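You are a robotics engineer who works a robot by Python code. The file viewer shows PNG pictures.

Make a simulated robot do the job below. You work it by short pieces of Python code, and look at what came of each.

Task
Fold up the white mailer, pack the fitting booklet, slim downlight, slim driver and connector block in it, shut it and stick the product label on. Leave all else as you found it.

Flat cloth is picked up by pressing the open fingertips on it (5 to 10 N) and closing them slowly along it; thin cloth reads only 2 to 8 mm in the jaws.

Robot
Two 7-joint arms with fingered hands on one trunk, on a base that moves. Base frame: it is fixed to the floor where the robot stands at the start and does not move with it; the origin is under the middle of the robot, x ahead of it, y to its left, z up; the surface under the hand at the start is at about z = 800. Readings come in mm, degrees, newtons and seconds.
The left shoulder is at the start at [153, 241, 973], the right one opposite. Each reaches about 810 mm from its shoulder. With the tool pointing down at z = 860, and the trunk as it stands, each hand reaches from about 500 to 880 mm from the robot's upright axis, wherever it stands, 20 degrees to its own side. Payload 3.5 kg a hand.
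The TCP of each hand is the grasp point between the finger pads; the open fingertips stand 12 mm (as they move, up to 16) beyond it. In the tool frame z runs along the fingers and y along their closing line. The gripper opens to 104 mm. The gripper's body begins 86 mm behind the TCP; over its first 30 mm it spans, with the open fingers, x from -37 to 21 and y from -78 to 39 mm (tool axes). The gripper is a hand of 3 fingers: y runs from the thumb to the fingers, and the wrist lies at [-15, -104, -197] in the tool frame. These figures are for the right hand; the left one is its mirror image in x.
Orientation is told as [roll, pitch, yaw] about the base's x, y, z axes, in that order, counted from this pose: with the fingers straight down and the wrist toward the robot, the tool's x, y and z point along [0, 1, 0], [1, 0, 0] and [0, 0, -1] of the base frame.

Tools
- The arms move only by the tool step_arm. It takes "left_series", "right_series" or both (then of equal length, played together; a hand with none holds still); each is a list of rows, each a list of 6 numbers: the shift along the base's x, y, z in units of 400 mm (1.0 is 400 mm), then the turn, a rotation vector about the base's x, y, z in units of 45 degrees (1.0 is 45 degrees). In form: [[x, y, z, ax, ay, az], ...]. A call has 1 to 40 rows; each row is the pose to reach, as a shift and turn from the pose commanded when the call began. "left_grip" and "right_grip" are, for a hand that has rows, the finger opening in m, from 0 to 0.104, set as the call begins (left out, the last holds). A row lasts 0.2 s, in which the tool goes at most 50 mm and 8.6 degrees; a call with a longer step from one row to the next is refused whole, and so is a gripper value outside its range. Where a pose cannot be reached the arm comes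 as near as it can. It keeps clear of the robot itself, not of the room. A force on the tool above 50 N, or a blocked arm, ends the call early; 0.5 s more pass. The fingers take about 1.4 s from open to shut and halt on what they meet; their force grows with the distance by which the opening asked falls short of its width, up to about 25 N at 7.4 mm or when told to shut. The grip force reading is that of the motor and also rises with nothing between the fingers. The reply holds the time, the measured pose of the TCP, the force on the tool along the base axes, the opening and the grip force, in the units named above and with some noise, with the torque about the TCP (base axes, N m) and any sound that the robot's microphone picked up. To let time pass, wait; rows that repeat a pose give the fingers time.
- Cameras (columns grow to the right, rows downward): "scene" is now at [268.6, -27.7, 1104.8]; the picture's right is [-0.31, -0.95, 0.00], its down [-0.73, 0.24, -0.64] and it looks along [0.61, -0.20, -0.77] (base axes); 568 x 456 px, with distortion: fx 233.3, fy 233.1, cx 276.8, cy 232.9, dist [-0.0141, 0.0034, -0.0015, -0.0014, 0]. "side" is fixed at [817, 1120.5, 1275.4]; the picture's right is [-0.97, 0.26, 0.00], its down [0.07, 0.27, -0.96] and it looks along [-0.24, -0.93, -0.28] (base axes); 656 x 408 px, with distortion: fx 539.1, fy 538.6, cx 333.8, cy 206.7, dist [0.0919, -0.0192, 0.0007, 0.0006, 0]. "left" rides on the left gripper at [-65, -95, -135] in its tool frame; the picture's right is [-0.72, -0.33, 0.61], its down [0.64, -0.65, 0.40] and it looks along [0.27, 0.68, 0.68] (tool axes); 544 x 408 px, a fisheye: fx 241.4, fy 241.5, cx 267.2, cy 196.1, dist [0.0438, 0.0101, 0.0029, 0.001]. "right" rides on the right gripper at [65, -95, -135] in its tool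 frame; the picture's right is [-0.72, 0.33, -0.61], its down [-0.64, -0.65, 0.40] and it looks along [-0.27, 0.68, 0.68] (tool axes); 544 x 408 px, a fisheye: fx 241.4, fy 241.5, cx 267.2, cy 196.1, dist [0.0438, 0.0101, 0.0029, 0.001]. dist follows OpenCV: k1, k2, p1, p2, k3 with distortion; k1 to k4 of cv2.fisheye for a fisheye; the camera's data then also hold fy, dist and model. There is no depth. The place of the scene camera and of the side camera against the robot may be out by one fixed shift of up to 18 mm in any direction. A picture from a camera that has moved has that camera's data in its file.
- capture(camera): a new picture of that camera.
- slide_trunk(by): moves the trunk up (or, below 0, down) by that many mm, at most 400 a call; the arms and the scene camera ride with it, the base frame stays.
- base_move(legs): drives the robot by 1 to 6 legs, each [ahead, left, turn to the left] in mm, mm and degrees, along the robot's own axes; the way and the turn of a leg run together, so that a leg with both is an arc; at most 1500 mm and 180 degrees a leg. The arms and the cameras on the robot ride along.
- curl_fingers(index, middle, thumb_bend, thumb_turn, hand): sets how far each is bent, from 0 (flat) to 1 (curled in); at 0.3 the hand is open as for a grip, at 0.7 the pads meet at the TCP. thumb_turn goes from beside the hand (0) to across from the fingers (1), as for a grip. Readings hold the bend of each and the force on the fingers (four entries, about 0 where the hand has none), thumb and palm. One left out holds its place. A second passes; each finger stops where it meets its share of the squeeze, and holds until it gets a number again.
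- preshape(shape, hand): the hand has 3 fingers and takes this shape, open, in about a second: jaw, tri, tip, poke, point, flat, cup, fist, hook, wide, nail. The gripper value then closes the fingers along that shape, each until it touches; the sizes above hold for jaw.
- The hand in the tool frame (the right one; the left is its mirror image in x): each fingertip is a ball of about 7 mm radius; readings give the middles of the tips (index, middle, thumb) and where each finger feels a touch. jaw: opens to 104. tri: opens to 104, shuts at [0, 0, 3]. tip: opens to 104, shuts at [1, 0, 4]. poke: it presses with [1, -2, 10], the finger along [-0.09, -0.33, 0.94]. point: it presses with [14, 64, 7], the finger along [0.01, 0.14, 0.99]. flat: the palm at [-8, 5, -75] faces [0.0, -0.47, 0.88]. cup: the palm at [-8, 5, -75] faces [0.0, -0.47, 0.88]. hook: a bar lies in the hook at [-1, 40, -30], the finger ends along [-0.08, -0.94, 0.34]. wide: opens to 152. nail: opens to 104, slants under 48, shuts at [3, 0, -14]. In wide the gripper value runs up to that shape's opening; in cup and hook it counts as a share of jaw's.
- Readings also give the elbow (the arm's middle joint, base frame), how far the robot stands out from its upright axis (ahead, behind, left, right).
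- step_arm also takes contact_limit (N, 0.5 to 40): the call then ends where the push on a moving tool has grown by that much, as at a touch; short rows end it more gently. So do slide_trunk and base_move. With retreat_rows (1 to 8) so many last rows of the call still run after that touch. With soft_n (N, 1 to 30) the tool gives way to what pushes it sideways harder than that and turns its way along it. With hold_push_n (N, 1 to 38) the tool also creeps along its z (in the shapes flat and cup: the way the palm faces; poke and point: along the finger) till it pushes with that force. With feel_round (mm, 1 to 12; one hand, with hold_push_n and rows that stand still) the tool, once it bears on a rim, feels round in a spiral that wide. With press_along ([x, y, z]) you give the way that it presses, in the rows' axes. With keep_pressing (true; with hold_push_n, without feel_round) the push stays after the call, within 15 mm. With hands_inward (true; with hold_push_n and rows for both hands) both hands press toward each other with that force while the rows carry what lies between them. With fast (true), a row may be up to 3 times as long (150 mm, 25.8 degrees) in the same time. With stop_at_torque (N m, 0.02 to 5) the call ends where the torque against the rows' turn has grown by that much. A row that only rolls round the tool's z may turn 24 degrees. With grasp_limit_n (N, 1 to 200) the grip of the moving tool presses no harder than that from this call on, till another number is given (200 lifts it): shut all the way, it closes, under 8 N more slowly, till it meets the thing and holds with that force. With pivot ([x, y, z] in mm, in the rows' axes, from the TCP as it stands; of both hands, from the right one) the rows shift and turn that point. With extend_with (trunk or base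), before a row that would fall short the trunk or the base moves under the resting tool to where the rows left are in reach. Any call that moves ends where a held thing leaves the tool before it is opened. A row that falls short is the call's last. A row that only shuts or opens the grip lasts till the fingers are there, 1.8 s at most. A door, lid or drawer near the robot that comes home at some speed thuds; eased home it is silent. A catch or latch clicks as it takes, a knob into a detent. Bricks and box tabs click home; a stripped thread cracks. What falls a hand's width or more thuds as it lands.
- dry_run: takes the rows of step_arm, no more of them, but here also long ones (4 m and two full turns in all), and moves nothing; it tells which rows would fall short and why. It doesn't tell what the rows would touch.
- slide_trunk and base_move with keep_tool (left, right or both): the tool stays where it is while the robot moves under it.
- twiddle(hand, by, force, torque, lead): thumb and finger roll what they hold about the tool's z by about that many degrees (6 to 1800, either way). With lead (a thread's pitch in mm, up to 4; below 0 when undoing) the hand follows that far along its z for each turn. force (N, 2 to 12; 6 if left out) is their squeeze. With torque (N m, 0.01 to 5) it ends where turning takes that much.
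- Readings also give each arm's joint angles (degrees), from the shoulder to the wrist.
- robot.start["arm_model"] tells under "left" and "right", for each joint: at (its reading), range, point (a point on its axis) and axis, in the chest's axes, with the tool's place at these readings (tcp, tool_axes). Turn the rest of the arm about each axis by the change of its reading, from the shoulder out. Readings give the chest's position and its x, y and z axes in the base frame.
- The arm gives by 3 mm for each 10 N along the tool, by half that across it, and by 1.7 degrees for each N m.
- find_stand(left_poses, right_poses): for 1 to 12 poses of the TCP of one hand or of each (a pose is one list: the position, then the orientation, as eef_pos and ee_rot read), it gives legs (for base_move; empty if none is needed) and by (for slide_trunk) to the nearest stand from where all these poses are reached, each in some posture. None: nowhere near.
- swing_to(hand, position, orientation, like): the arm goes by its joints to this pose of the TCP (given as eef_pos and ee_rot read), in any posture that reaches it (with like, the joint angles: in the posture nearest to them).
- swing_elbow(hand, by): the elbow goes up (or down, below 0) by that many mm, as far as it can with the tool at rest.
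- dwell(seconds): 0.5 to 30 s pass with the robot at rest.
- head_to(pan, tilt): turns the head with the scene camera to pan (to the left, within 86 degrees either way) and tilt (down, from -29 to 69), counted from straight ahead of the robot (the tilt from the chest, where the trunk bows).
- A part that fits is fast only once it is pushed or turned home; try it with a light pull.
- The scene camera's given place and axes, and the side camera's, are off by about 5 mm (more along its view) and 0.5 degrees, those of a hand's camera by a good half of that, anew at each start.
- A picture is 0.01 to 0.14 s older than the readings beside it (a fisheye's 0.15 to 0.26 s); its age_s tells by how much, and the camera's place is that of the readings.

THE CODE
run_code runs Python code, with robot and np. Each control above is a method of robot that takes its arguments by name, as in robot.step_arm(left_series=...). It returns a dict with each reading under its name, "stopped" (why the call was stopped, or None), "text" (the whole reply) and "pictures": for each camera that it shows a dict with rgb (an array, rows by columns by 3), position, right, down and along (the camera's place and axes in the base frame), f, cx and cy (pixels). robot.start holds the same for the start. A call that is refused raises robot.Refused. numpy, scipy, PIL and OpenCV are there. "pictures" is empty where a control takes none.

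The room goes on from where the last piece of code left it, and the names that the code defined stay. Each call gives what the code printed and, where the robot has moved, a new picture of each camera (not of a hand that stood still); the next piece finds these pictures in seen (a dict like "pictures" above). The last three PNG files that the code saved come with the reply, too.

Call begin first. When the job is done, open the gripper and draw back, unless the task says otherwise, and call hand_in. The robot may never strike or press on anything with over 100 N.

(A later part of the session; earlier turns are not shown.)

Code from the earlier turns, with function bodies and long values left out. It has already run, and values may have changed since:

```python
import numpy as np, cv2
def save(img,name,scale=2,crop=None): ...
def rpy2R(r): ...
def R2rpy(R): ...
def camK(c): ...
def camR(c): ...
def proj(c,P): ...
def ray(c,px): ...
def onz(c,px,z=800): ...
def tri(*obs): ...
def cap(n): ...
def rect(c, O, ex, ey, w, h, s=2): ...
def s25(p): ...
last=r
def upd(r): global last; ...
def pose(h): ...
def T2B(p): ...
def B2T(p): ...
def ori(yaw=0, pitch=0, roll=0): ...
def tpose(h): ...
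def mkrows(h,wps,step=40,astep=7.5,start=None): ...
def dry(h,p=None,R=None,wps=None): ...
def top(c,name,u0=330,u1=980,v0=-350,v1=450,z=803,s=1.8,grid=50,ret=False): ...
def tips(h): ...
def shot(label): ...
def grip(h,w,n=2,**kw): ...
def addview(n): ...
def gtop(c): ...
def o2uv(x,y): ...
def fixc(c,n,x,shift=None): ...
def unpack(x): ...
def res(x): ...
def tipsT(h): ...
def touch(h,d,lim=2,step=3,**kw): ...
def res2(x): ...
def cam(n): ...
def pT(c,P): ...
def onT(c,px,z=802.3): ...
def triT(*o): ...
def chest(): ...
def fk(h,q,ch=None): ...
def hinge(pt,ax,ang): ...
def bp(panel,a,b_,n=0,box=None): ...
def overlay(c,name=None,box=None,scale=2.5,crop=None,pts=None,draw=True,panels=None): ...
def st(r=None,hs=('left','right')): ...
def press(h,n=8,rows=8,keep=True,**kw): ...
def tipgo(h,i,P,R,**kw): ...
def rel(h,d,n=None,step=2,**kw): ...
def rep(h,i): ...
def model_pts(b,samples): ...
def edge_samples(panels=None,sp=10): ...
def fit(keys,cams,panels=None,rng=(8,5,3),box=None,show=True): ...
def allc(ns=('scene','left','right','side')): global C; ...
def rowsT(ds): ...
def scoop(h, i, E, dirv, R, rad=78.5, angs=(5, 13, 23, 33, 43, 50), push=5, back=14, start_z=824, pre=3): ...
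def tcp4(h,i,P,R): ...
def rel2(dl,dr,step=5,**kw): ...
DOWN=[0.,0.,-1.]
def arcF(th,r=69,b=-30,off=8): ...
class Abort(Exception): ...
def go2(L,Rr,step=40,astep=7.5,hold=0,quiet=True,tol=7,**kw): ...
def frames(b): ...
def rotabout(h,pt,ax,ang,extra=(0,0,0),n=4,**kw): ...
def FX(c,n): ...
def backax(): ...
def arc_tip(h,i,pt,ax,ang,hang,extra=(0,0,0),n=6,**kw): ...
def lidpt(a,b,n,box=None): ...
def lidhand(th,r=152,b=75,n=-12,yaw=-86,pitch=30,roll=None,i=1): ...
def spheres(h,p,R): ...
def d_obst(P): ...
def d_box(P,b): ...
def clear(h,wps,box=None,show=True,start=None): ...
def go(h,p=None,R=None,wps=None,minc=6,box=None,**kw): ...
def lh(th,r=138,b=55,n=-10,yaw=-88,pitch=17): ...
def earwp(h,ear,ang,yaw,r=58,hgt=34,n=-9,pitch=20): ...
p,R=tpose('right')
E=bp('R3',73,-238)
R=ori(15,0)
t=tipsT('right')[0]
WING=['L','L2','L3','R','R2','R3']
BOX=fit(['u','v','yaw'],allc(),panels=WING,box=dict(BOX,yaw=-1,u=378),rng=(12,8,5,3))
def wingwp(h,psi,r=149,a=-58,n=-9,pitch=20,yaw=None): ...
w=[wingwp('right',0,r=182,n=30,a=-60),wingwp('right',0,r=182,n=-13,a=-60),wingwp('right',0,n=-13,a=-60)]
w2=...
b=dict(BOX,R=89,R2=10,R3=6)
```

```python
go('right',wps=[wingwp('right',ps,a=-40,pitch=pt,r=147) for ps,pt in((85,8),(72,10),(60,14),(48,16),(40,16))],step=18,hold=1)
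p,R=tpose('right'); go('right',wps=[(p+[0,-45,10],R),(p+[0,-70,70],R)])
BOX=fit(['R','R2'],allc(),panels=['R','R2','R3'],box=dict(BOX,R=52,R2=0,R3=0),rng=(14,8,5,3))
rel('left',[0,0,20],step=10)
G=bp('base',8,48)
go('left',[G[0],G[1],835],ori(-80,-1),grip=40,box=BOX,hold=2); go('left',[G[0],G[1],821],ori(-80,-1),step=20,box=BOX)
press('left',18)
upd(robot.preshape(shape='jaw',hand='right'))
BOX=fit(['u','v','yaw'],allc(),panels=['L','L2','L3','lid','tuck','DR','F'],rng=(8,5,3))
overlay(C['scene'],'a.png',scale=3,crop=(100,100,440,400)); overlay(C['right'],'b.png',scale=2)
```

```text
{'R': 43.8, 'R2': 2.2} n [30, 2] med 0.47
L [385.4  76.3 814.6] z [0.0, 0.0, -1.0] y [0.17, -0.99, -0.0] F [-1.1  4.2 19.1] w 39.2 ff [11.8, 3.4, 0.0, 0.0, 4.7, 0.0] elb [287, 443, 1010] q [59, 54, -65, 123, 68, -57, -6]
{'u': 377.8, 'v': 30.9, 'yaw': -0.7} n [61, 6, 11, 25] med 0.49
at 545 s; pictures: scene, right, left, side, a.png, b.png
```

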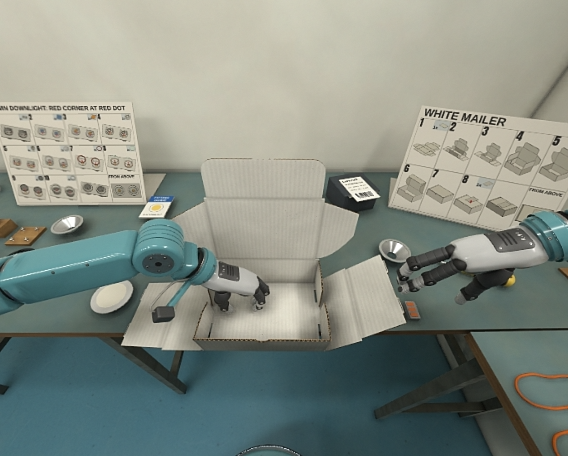

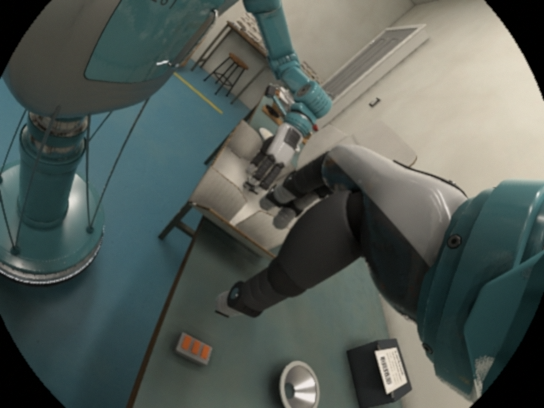

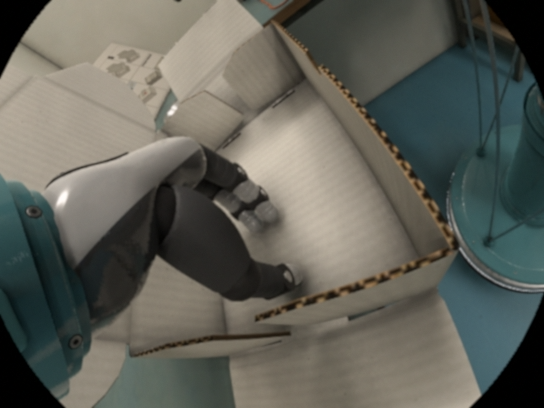

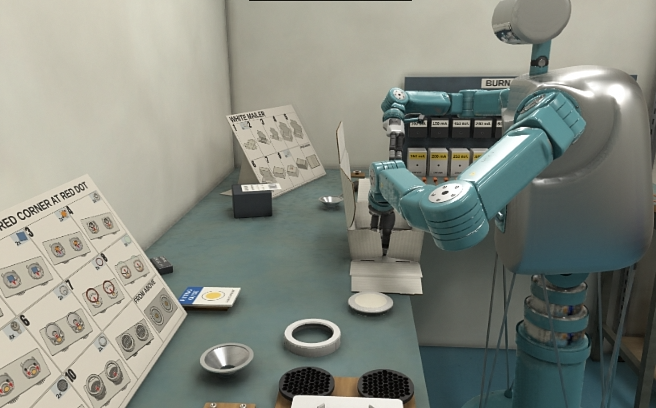

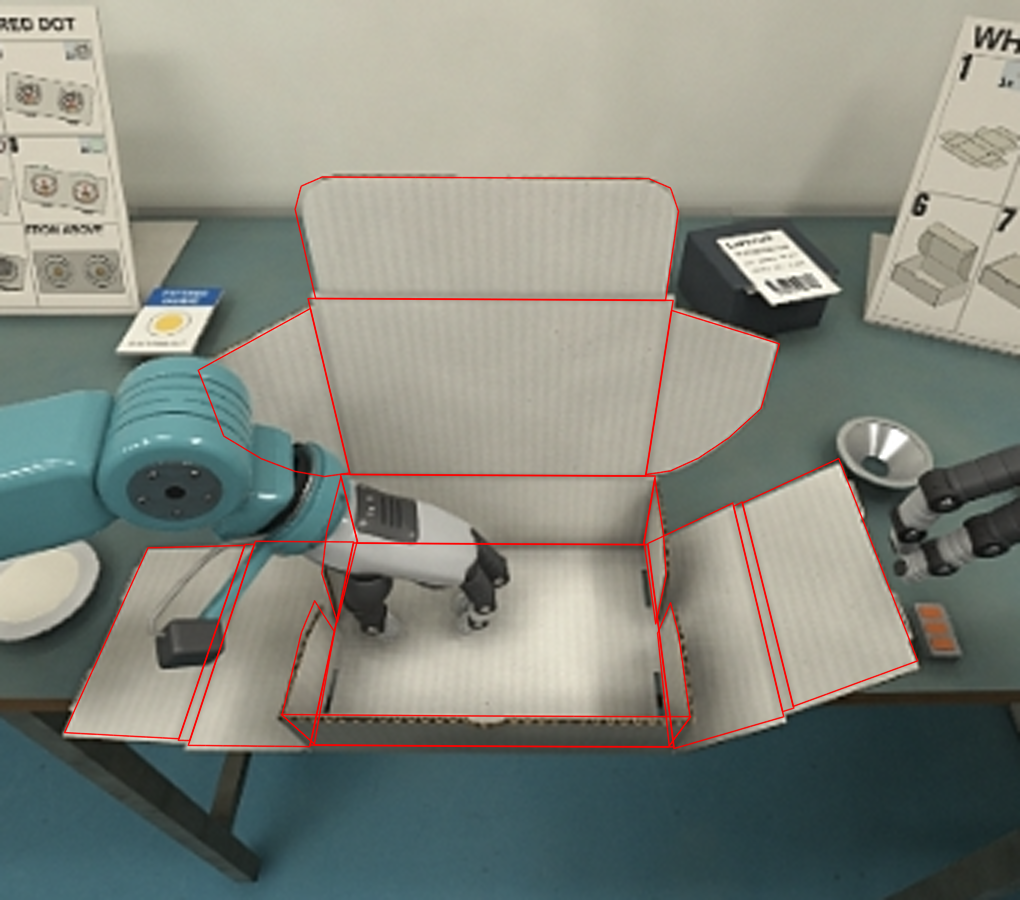

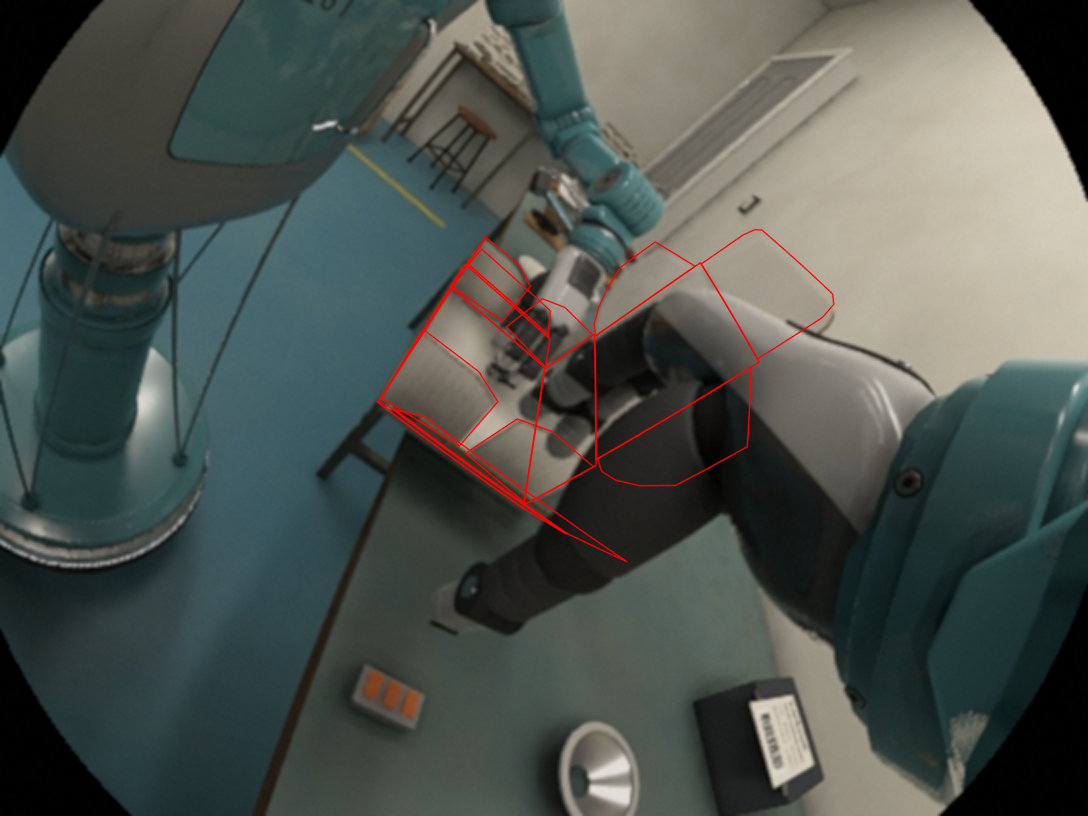

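```python
BOX['u']=376.8
def sidept(s,x,z,a=-4): return bp('base',a,s*(118-x),z)
def Q(psi,beta,r,off=8.5):
    b=dict(BOX,u=0,v=0,yaw=0,tilt=0,R=psi,R2=beta/2,R3=beta/2); P=bp('R3',0,-(204.5+r),-off,b); return P[1]+118,P[2]-801.3
def jawwp(h,q,pitch,w,a=-4):
    s=1 if h=='left' else -1; R=ori(BOX['yaw']-s*90,pitch); f=np.array([2.5*s,w/2+7,5.])
    return (sidept(s,q[0],q[1],a)-R@f,R)
def thumbxz(q,pitch,w): D=w+14; return q[0]-D*np.cos(np.radians(pitch)),q[1]-D*np.sin(np.radians(pitch))
W0=58
seq1=[(44,0,56,45),(54,8,56,43),(64,12,56,41),(74,14,56,39),(84,15,56,37),(89,22,55,36)]
seq2=[(89.5,35,54,34),(89.5,48,53,32),(89.5,60,52,30),(89.5,70,51,28),(89.5,80,50,26),(89.5,90,50,24)]
for s_ in seq1+seq2: q=Q(*s_[:3]); print(s_,np.round(q),np.round(thumbxz(q,s_[3],W0)))
grip('right',W0,n=4); print(tips('right'))
qa=Q(44,0,100,off=22); qb=Q(44,0,56,off=22)
w=[jawwp('right',(qa[0]-10,qa[1]+20),40,W0),jawwp('right',qa,45,W0),jawwp('right',qb,45,W0)]
w1=[jawwp('right',Q(*s_[:3]),s_[3],W0) for s_ in seq1]; w2=[jawwp('right',Q(*s_[:3]),s_[3],W0) for s_ in seq2]
clear('right',w,box=BOX); clear('right',w1+w2,start=w[-1],box=dict(BOX,R=90,R2=45,R3=45)); print(dry('right',wps=w+w1+w2)['text'])
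```

```text
(44, 0, 56, 45) [-108.   93.] [-159.   42.]
(54, 8, 56, 43) [-84. 116.] [-137.   67.]
(64, 12, 56, 41) [-59. 130.] [-113.   83.]
(74, 14, 56, 39) [-33. 139.] [-89.  94.]
(84, 15, 56, 37) [ -8. 143.] [-65.  99.]
(89, 22, 55, 36) [ 12. 141.] [-47.  98.]
(89.5, 35, 54, 34) [ 25. 135.] [-35.  95.]
(89.5, 48, 53, 32) [ 36. 128.] [-25.  90.]
(89.5, 60, 52, 30) [ 43. 119.] [-19.  83.]
(89.5, 70, 51, 28) [ 48. 111.] [-15.  77.]
(89.5, 80, 50, 26) [ 52. 102.] [-13.  71.]
(89.5, 90, 50, 24) [54. 93.] [-11.  64.]
[[  5.7  36.1   3.9]
 [-11.6  36.    3.8]
 [ -0.3 -37.7   3.4]]
clearance right [('ring', 'screw', 64), ('palm2', 'box.R3', 65), ('wrist', 'screw', 67)]
clearance right [('ring', 'box.DR', 57), ('palm2', 'box.R2', 61), ('palm2', 'box.R3', 61)]
every row is in reach
right fingertips at the last pose, as now bent (base frame): [[334.0, -143.0, 894.0], [351.0, -149.0, 894.0], [319.0, -209.0, 865.0]]
at 548 s; pictures: scene, right, side
```

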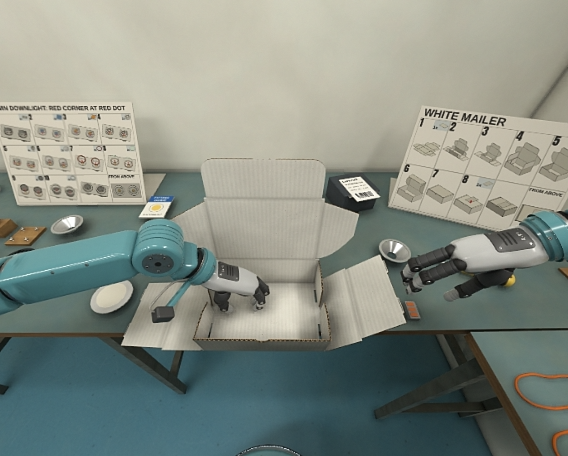

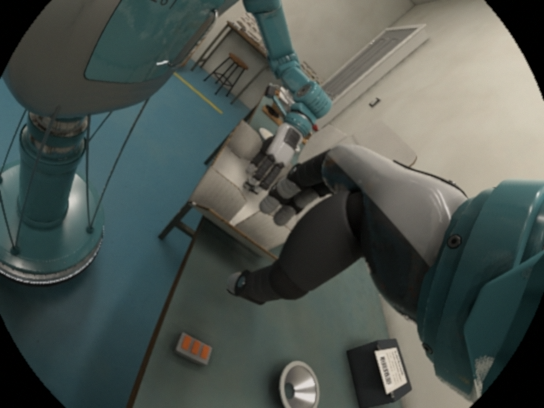

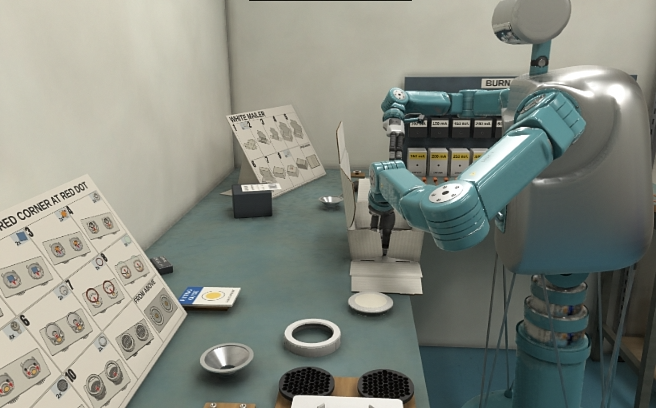

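```python
go('right',wps=w,step=20,quiet=False)
go('right',wps=w1,step=14,quiet=False,hold=1)
go('right',wps=w2[:3],step=8,quiet=False,hold=2)
go('right',wps=w2[3:],step=6,quiet=False,hold=2); st(hs=('left',))
allc()
b=dict(BOX,R=89.5,R2=45,R3=45)
overlay(C['right'],'a.png',scale=2.5,box=b,panels=['R','R2','R3','F','FR','BR']); overlay(C['left'],'b.png',scale=2.5,box=b,panels=['R','R2','R3','F','FR','BR'])
```

```text
R [ 366.6 -236.6  859.7] z [0.01, 0.71, -0.71] y [-0.0, 0.71, 0.71] F [-0.1  0.7  0.6] w 57.9 ff [0.1, 0.1, 0.1, 0.0, 0.0, 0.0] elb [107, -456, 985] q [56, 47, -56, 73, 146, -82, -99]
R [ 368.3 -105.5  926.2] z [0.01, 0.6, -0.8] y [0.01, 0.8, 0.6] F [-0.3 -1.7  0.4] w 57.9 ff [0.9, 0.0, 0.0, 0.0, 0.0, 0.0] elb [139, -447, 1014] q [66, 44, -63, 99, 133, -57, -72]
R [368.8 -77.2 910.2] z [0.0, 0.5, -0.87] y [0.01, 0.87, 0.5] F [ 0.7 -0.6  1.7] w 58.7 ff [0.8, 1.2, 0.0, 0.0, 0.0, 0.1] elb [162, -435, 1014] q [70, 41, -68, 101, 124, -53, -64]
R [370.5 -69.7 882.6] z [0.01, 0.4, -0.92] y [0.01, 0.92, 0.4] F [0.3 0.7 1.7] w 58.7 ff [0.0, 2.0, 0.1, 0.0, 0.0, 0.0] elb [171, -431, 1019] q [72, 38, -73, 101, 116, -52, -59]
L [386.4  74.7 815.9] z [0.01, -0.0, -1.0] y [0.17, -0.98, 0.0] F [ 1.1 -2.2 17.2] w 38.5 ff [9.3, 3.0, 0.1, 0.0, 6.0, 0.1] elb [285, 444, 1008] q [58, 54, -65, 123, 68, -56, -6]
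at 558 s; pictures: scene, right, side, a.png, b.png
```

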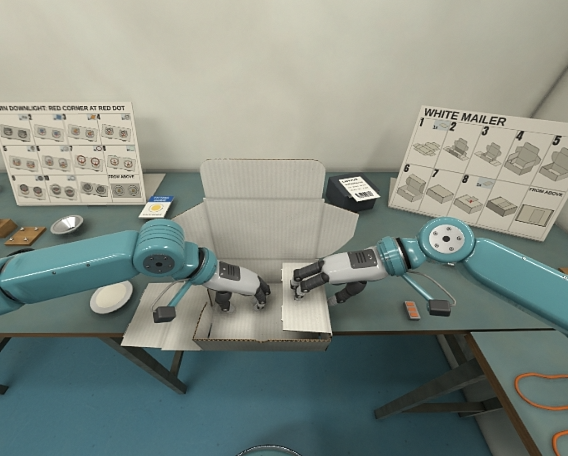

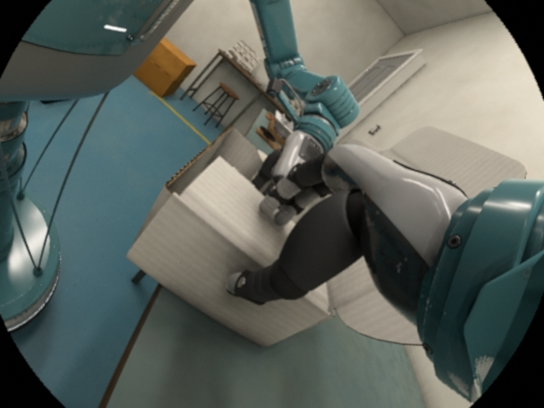

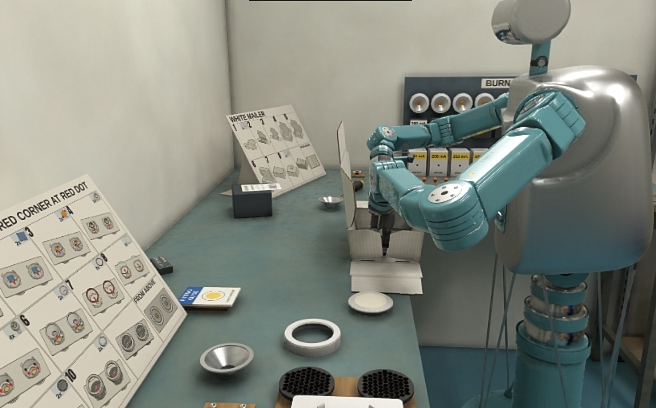

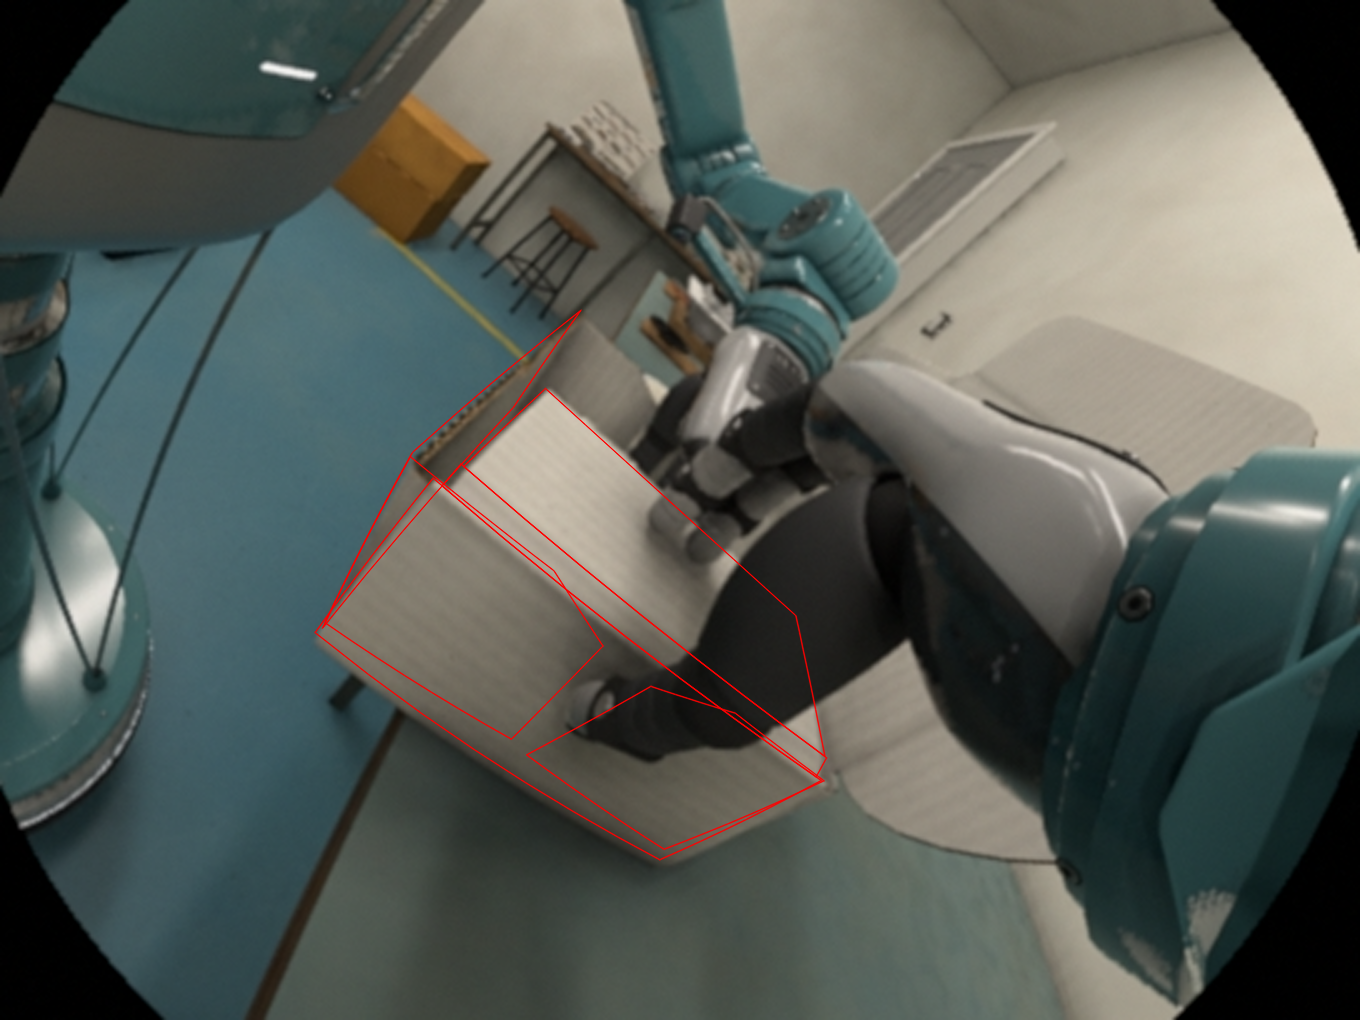

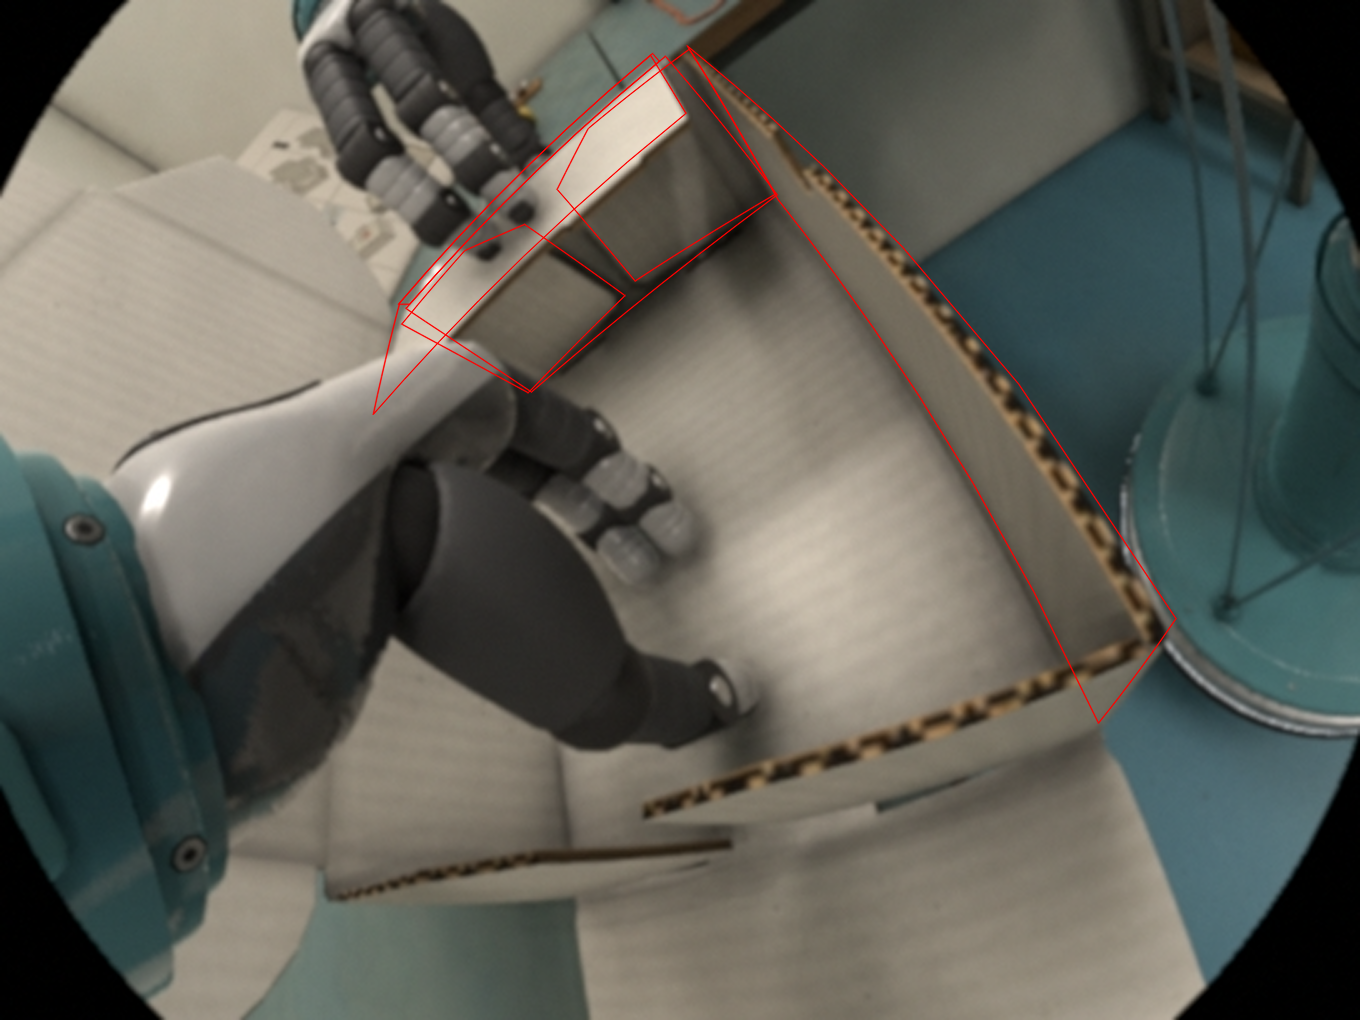

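```python
import inspect
print(BOX)
print(tpose('right'), tpose('left'))
print(seq1, seq2)
```

```text
{'u': 376.8, 'v': 30.94565157233278, 'yaw': -0.6770885652660849, 'F': 83, 'B': 85, 'lid': 0, 'tuck': 0, 'FL': 90, 'FR': 90, 'BL': 90, 'BR': 90, 'L': 0, 'R': 43.82589047046816, 'L2': 0, 'L3': 0, 'R2': 2.1810688026140546, 'R3': 0, 'DL': 25, 'DR': 0, 'tilt': 0}
(array([370.5, -69.7, 882.6]), array([[-1. ,  0. ,  0. ],
       [ 0. ,  0.9,  0.4],
       [-0. ,  0.4, -0.9]])) (array([386.4,  74.7, 815.9]), array([[ 1. ,  0.2,  0. ],
       [ 0.2, -1. , -0. ],
       [ 0. ,  0. , -1. ]]))
[(44, 0, 56, 45), (54, 8, 56, 43), (64, 12, 56, 41), (74, 14, 56, 39), (84, 15, 56, 37), (89, 22, 55, 36)] [(89.5, 35, 54, 34), (89.5, 48, 53, 32), (89.5, 60, 52, 30), (89.5, 70, 51, 28), (89.5, 80, 50, 26), (89.5, 90, 50, 24)]
at 558 s; pictures: none, as the robot has not moved
```

```python
seq3=[(100,49.5,19),(110,49,14),(120,48,9),(130,47,5),(140,46,2),(150,45,0),(165,45,0),(180,45,0)]
for b,r,p in seq3:
    q=Q(89.5,b,r); w=(q[0]+9.5)/np.cos(np.radians(p))-14
    print(b,np.round(q,1),round(w,1),np.round(thumbxz(q,p,w),1),np.round(jawwp('right',q,p,w)[0],1))
def rollstep(h,b,r,p,xo=9.5):
    q=Q(89.5,b,r); w=(q[0]+xo)/np.cos(np.radians(p))-14
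    go(h,wps=[jawwp(h,q,p,w)],step=8,astep=3,minc=-50,quiet=True)
    rr=grip(h,max(w,0),3); st(rr,(h,)); print(np.round(tipsT(h),1))
for s in seq3[:4]:
    rollstep('right',*s)
```

```text
100 [55.2 84.1] 54.5 [-9.5 61.8] [369.2 -65.7 879. ]
110 [54.4 75. ] 51.9 [-9.5 59.1] [369.2 -65.7 873.2]
120 [51.7 66.6] 48.0 [-9.5 56.9] [369.1 -66.6 868. ]
130 [47.8 58.9] 43.5 [-9.5 53.9] [369.1 -68.3 862.7]
140 [42.7 52.2] 38.2 [-9.5 50.3] [369.1 -70.6 857.6]
150 [36.7 46.5] 32.2 [-9.5 46.5] [369.1 -73.4 852.8]
165 [27.  38.9] 22.5 [-9.5 38.9] [369.  -78.2 845.2]
180 [15.7 34.1] 11.2 [-9.5 34.1] [368.9 -83.9 840.4]
R [370.3 -64.  878.8] z [-0.0, 0.33, -0.94] y [0.02, 0.94, 0.33] F [-0.  -0.3  1.7] w 54.3 ff [0.1, 1.5, 0.0, 0.0, 0.3, 0.0] elb [180, -424, 1027] q [75, 37, -76, 102, 112, -52, -53]
[[364.2 -29.9 886.1]
 [382.1 -31.3 885.7]
 [369.6 -97.3 864.1]]
R [367.4 -65.7 872.1] z [0.01, 0.24, -0.97] y [0.01, 0.97, 0.24] F [-0.2 -0.1  1.5] w 52.0 ff [0.0, 1.6, 0.0, 0.0, 0.1, 0.0] elb [192, -420, 1040] q [80, 36, -80, 103, 108, -52, -48]
[[361.9 -33.1 876.6]
 [378.2 -32.  876.2]
 [367.1 -98.1 860.6]]
R [367.1 -66.8 868.3] z [0.0, 0.16, -0.99] y [0.01, 0.99, 0.16] F [0.4 1.1 2.3] w 48.5 ff [0.0, 1.6, 0.1, 0.1, 0.4, 0.0] elb [204, -414, 1050] q [82, 34, -82, 103, 104, -54, -43]
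[[361.5 -35.8 869.6]
 [378.7 -34.8 868.7]
 [366.5 -98.6 860.5]]
R [370.9 -68.6 863.3] z [0.0, 0.09, -1.0] y [0.01, 1.0, 0.09] F [-0.3 -0.5  1.6] w 40.4 ff [0.5, 1.3, 0.1, 0.1, 2.4, 0.0] elb [210, -407, 1060] q [84, 32, -84, 102, 101, -56, -40]
[[365.3 -42.2 862.1]
 [382.8 -40.4 861.8]
 [370.9 -97.4 857.6]]
at 566 s; pictures: scene, right, left, side
```

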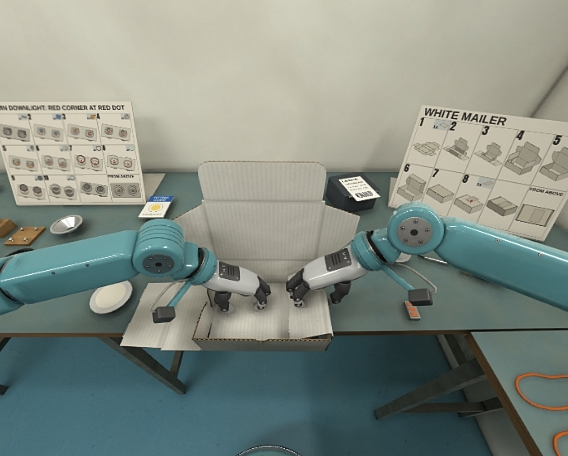

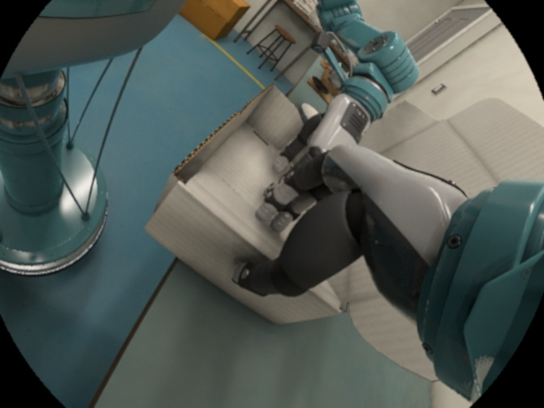

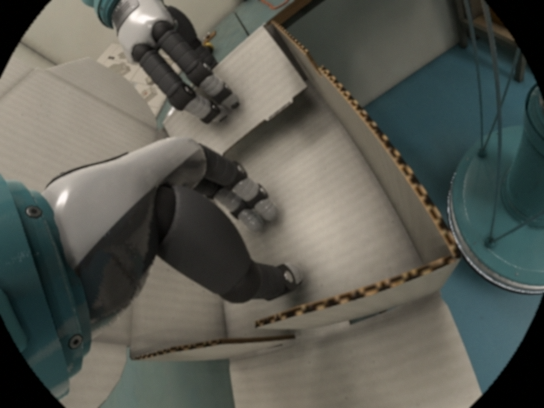

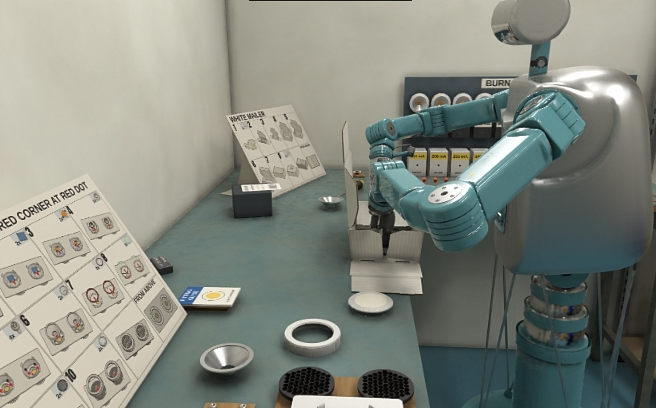

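```python
for s in seq3[4:7]:
    rollstep('right',*s)
    print([l for l in last['text'].split('\n') if 'ound' in l])
```

```text
R [369.6 -70.6 857.2] z [-0.0, 0.03, -1.0] y [0.01, 1.0, 0.03] F [-0.5 -1.8  0.9] w 36.5 ff [1.4, 1.2, 0.0, 0.0, 4.0, 0.1] elb [214, -405, 1061] q [85, 31, -85, 102, 99, -57, -38]
[[363.9 -47.4 854.2]
 [380.8 -45.1 855.8]
 [368.9 -94.9 853.5]]
[]
R [369.2 -75.  851.7] z [-0.0, -0.01, -1.0] y [0.01, 1.0, -0.01] F [ 0.2 -4.6  2.5] w 30.4 ff [2.1, 0.6, 0.1, 0.0, 7.0, 0.0] elb [218, -405, 1062] q [86, 31, -86, 102, 98, -58, -36]
[[363.3 -53.6 848.6]
 [380.9 -53.2 848.7]
 [369.6 -95.5 848.7]]
[]
R [370.  -78.5 845.4] z [0.0, -0.0, -1.0] y [0.01, 1.0, -0.0] F [-0.7 -3.9  2. ] w 23.7 ff [1.8, 0.2, 0.0, 0.1, 5.6, 0.1] elb [214, -406, 1057] q [85, 32, -86, 102, 97, -57, -38]
[[365.  -61.5 842.2]
 [381.4 -60.9 842.5]
 [370.1 -95.5 843.8]]
[]
at 573 s; pictures: scene, right, left, side
```

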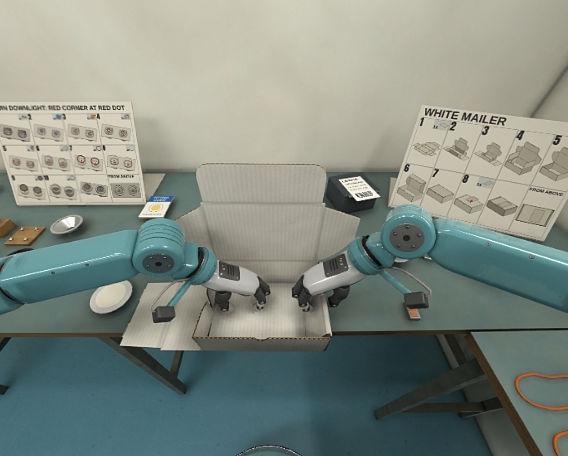

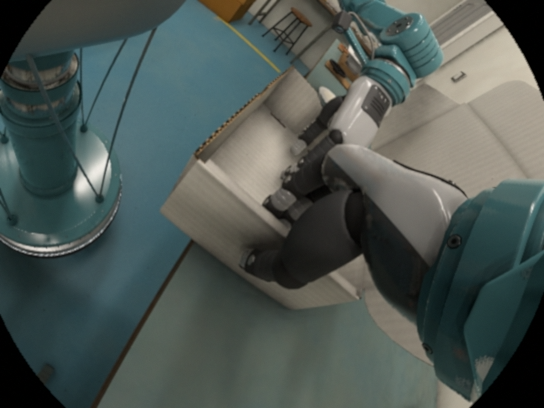

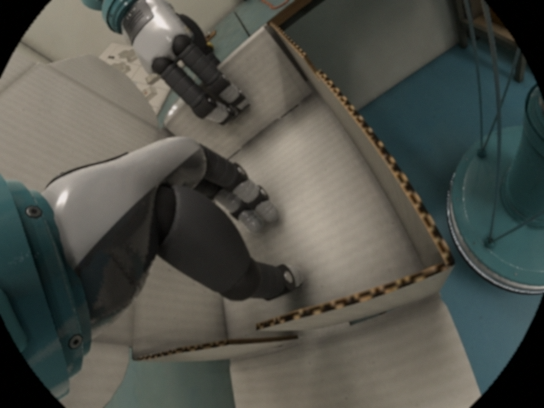

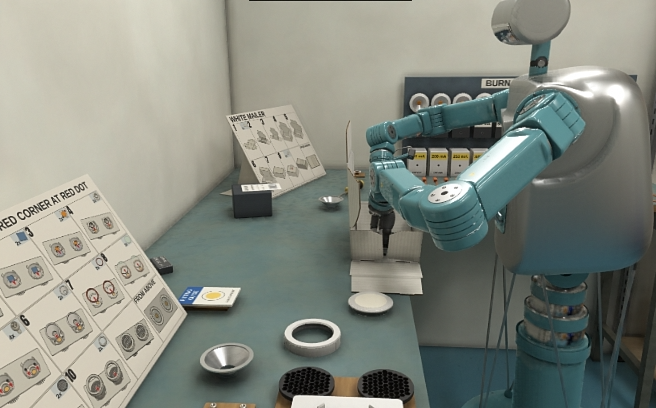

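```python
q=Q(89.5,180,45)
go('right',wps=[jawwp('right',(q[0]-1.0,q[1]),0,11.2)],step=8,astep=3,minc=-50,quiet=True)
for w in (17,12,8):
    rr=grip('right',w,3); st(rr,('right',)); print(np.round(tipsT('right'),1)); print(rr['text'][:700])
```

```text
R [369.1 -81.8 844.9] z [0.01, 0.01, -1.0] y [0.01, 1.0, 0.01] F [1.9 1.5 7.3] w 20.5 ff [9.7, 4.8, 0.0, 0.1, 12.3, 0.0] elb [214, -408, 1062] q [85, 32, -87, 102, 98, -56, -39]
[[363.6 -64.5 842.1]
 [380.6 -65.2 841.7]
 [369.  -96.  842.2]]
time: 575.3
left_eef_pos: [390.9, -46.4, 814.4]
left_ee_rot: [0.2, 0.4, -98.0]
left_ft_force: [1.3, -0.2, 18.2]
left_mean force: [0.15, 0.52, 18.83]
left_still pressing with: 18
left_wrist_torque: [0.08, 0.1, -0.02]
left_grip_width: 41.1
left_gripper_force: 0.1
left_shape: jaw
left_bend: [0.54, 0.55, 0.55, 1.0]
left_finger forces: [7.5, 1.5, 0.0, 0.1, 9.8, 0.0]
left_fingertips: [[-6.3, 28.3, 3.9], [11.5, 27.2, 3.5], [-0.1, -27.7, 2.4]]
left_touch: [[-10.3, 28.2, 11.0], [7.0, 26.4, 12.1], [-3.5, -31.3, 11.9]]
left_joint angles: [58.7, 54.1, -65.4, 123.1, 67.7, -57.0, -5.9]
left_elbow: [407.0, 334.1, 1008.3]
right_eef_pos: [326.2, -191.0, 844.9]
right_ee_rot: [-0.4, -0.4, 71.4]
right_ft_force:
R [368.4 -79.8 845.8] z [0.01, 0.01, -1.0] y [0.01, 1.0, 0.01] F [1.7 1.6 7.1] w 19.4 ff [15.3, 7.5, 0.1, 0.1, 21.3, 0.1] elb [214, -408, 1062] q [85, 32, -87, 102, 98, -56, -39]
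[[363.2 -63.8 842.6]
 [380.  -63.3 842.6]
 [369.1 -93.9 844.1]]
time: 576.0
left_eef_pos: [389.7, -45.8, 815.6]
left_ee_rot: [0.2, 0.0, -98.0]
left_ft_force: [-0.6, 1.0, 18.9]
left_mean force: [0.6, 0.1, 18.89]
left_still pressing with: 18
left_wrist_torque: [-0.27, 0.2, -0.03]
left_grip_width: 39.2
left_gripper_force: 0.2
left_shape: jaw
left_bend: [0.55, 0.55, 0.55, 1.0]
left_finger forces: [14.5, 0.0, 0.1, 0.0, 4.3, 0.0]
left_fingertips: [[-5.5, 27.3, 3.9], [11.5, 27.2, 3.5], [-0.1, -27.7, 2.4]]
left_touch: [[-10.5, 27.7, 12.3], -, [-3.0, -32.1, 11.9]]
left_joint angles: [58.5, 54.3, -65.3, 123.2, 67.9, -56.5, -6.2]
left_elbow: [407.0, 334.1, 1008.3]
right_eef_pos: [326.2, -189.0, 845.8]
right_ee_rot: [-0.4, -0.4, 71.4]
right_ft_force: [2.1, 1.0, 7.1]
R [368.4 -79.8 845.8] z [0.01, 0.01, -1.0] y [0.01, 1.0, 0.01] F [1.9 0.8 6.8] w 19.1 ff [15.4, 7.5, 0.1, 0.0, 21.4, 0.1] elb [214, -408, 1062] q [85, 32, -87, 102, 98, -56, -39]
[[363.1 -63.8 842.6]
 [380.3 -63.4 842.1]
 [369.1 -93.9 844.1]]
time: 576.8
left_eef_pos: [389.8, -45.5, 815.4]
left_ee_rot: [0.2, 0.2, -98.0]
left_ft_force: [-0.7, 1.2, 19.2]
left_mean force: [-0.07, 0.66, 18.8]
left_still pressing with: 18
left_wrist_torque: [-0.04, 0.15, -0.05]
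left_grip_width: 40.1
left_gripper_force: 0.1
left_shape: jaw
left_bend: [0.54, 0.55, 0.55, 1.0]
left_finger forces: [10.8, 0.0, 0.0, 0.1, 7.9, 0.0]
left_fingertips: [[-5.5, 27.3, 3.9], [11.5, 27.2, 3.5], [-0.1, -27.7, 2.4]]
left_touch: [[-9.7, 29.2, 12.1], -, [-2.5, -31.4, 11.9]]
left_joint angles: [58.6, 54.2, -65.3, 123.2, 67.9, -56.7, -6.2]
left_elbow: [407.0, 334.1, 1008.3]
right_eef_pos: [326.2, -189.0, 845.8]
right_ee_rot: [-0.4, -0.5, 71.5]
right_ft_force: [2.1, 0.2, 6.
at 577 s; pictures: scene, right, side
```

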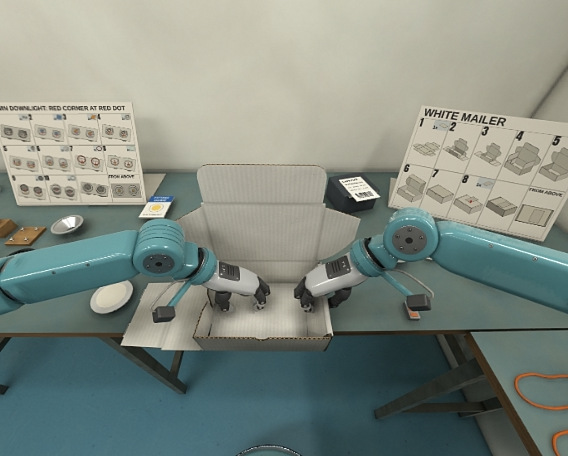

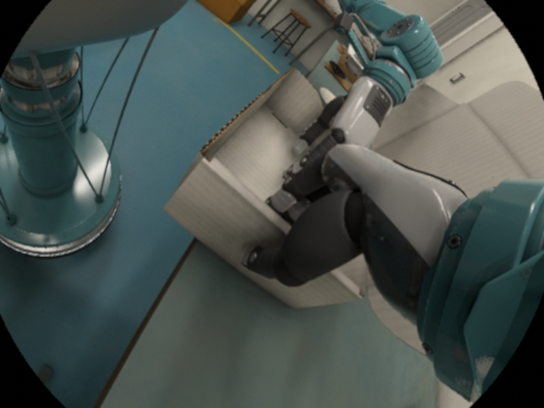

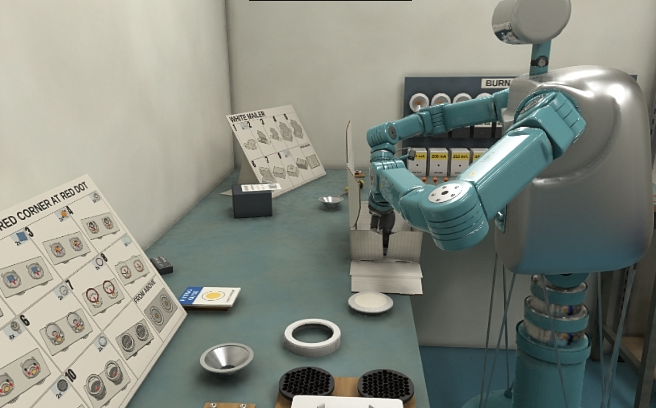

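```python
print(last['text'][700:])
C=allc(['left','right','scene'])
BOX.update(R=89.5,R2=87,R3=87)
overlay(C['left'],'l.png',box=BOX,scale=4,crop=(140,0,340,200),draw=False)
overlay(C['left'],'l2.png',box=BOX,scale=4,crop=(140,0,340,200))
overlay(C['right'],'r.png',box=BOX,scale=4,crop=(150,110,390,320))
```

```text
8]
right_mean force: [1.84, 0.5, 6.66]
right_wrist_torque: [0.11, -0.05, 0.05]
right_grip_width: 19.1
right_gripper_force: 24.8
right_shape: jaw
right_bend: [0.64, 0.63, 0.64, 1.0]
right_finger forces: [15.4, 7.5, 0.1, 0.0, 21.4, 0.1]
right_fingertips: [[5.5, 16.0, 3.3], [-11.6, 16.5, 3.9], [-0.8, -14.1, 1.6]]
right_touch: [[4.7, 13.4, 3.9], [-11.5, 12.9, 4.1], [-0.9, -9.4, 1.2]]
right_joint angles: [85.1, 32.4, -87.1, 102.5, 98.0, -56.2, -38.8]
right_elbow: [78.7, -453.8, 1061.7]
right joints allow a turn about the tool's z of: [180.0, -150.0]
trunk travel left (down, up): [-229.0, 525.0]
robot x, y, heading: [-35.2, 50.2, -30.2]
stands out: [520.0, 240.0, 539.0, 439.0]
chest position: [21.4, 14.6, 1136.2]
chest axes: [[0.8506, -0.4908, -0.1889], [0.4998, 0.8661, 0.0002], [0.1635, -0.0945, 0.982]]
head pan, tilt: [11.9, 45.0]
Traceback (most recent call last):
  File "code79", line 4, in <module>
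    overlay(C['left'],'l.png',box=BOX,scale=4,crop=(140,0,340,200),draw=False)
            ~^^^^^^^^
TypeError: list indices must be integers or slices, not str
at 577 s; pictures: none, as the robot has not moved
```

```python
BOX.update(R=89.5,R2=87,R3=87)
overlay(C['left'],'l.png',box=BOX,scale=5,crop=(140,0,340,200),draw=False)
overlay(C['left'],'l2.png',box=BOX,scale=5,crop=(140,0,340,200))
overlay(C['right'],'r.png',box=BOX,scale=4,crop=(150,110,390,320))
```

```text
Traceback (most recent call last):
  File "code81", line 2, in <module>
    overlay(C['left'],'l.png',box=BOX,scale=5,crop=(140,0,340,200),draw=False)
            ~^^^^^^^^
TypeError: list indices must be integers or slices, not str
at 577 s; pictures: none, as the robot has not moved
```

```python
allc(['left','right','scene'])
overlay(C['left'],'l.png',box=BOX,scale=5,crop=(140,0,340,200),draw=False)
overlay(C['left'],'l2.png',box=BOX,scale=5,crop=(140,0,340,200))
overlay(C['right'],'r.png',box=BOX,scale=4,crop=(150,110,390,320));
```

```text
at 577 s; pictures: l.png, l2.png, r.png
```

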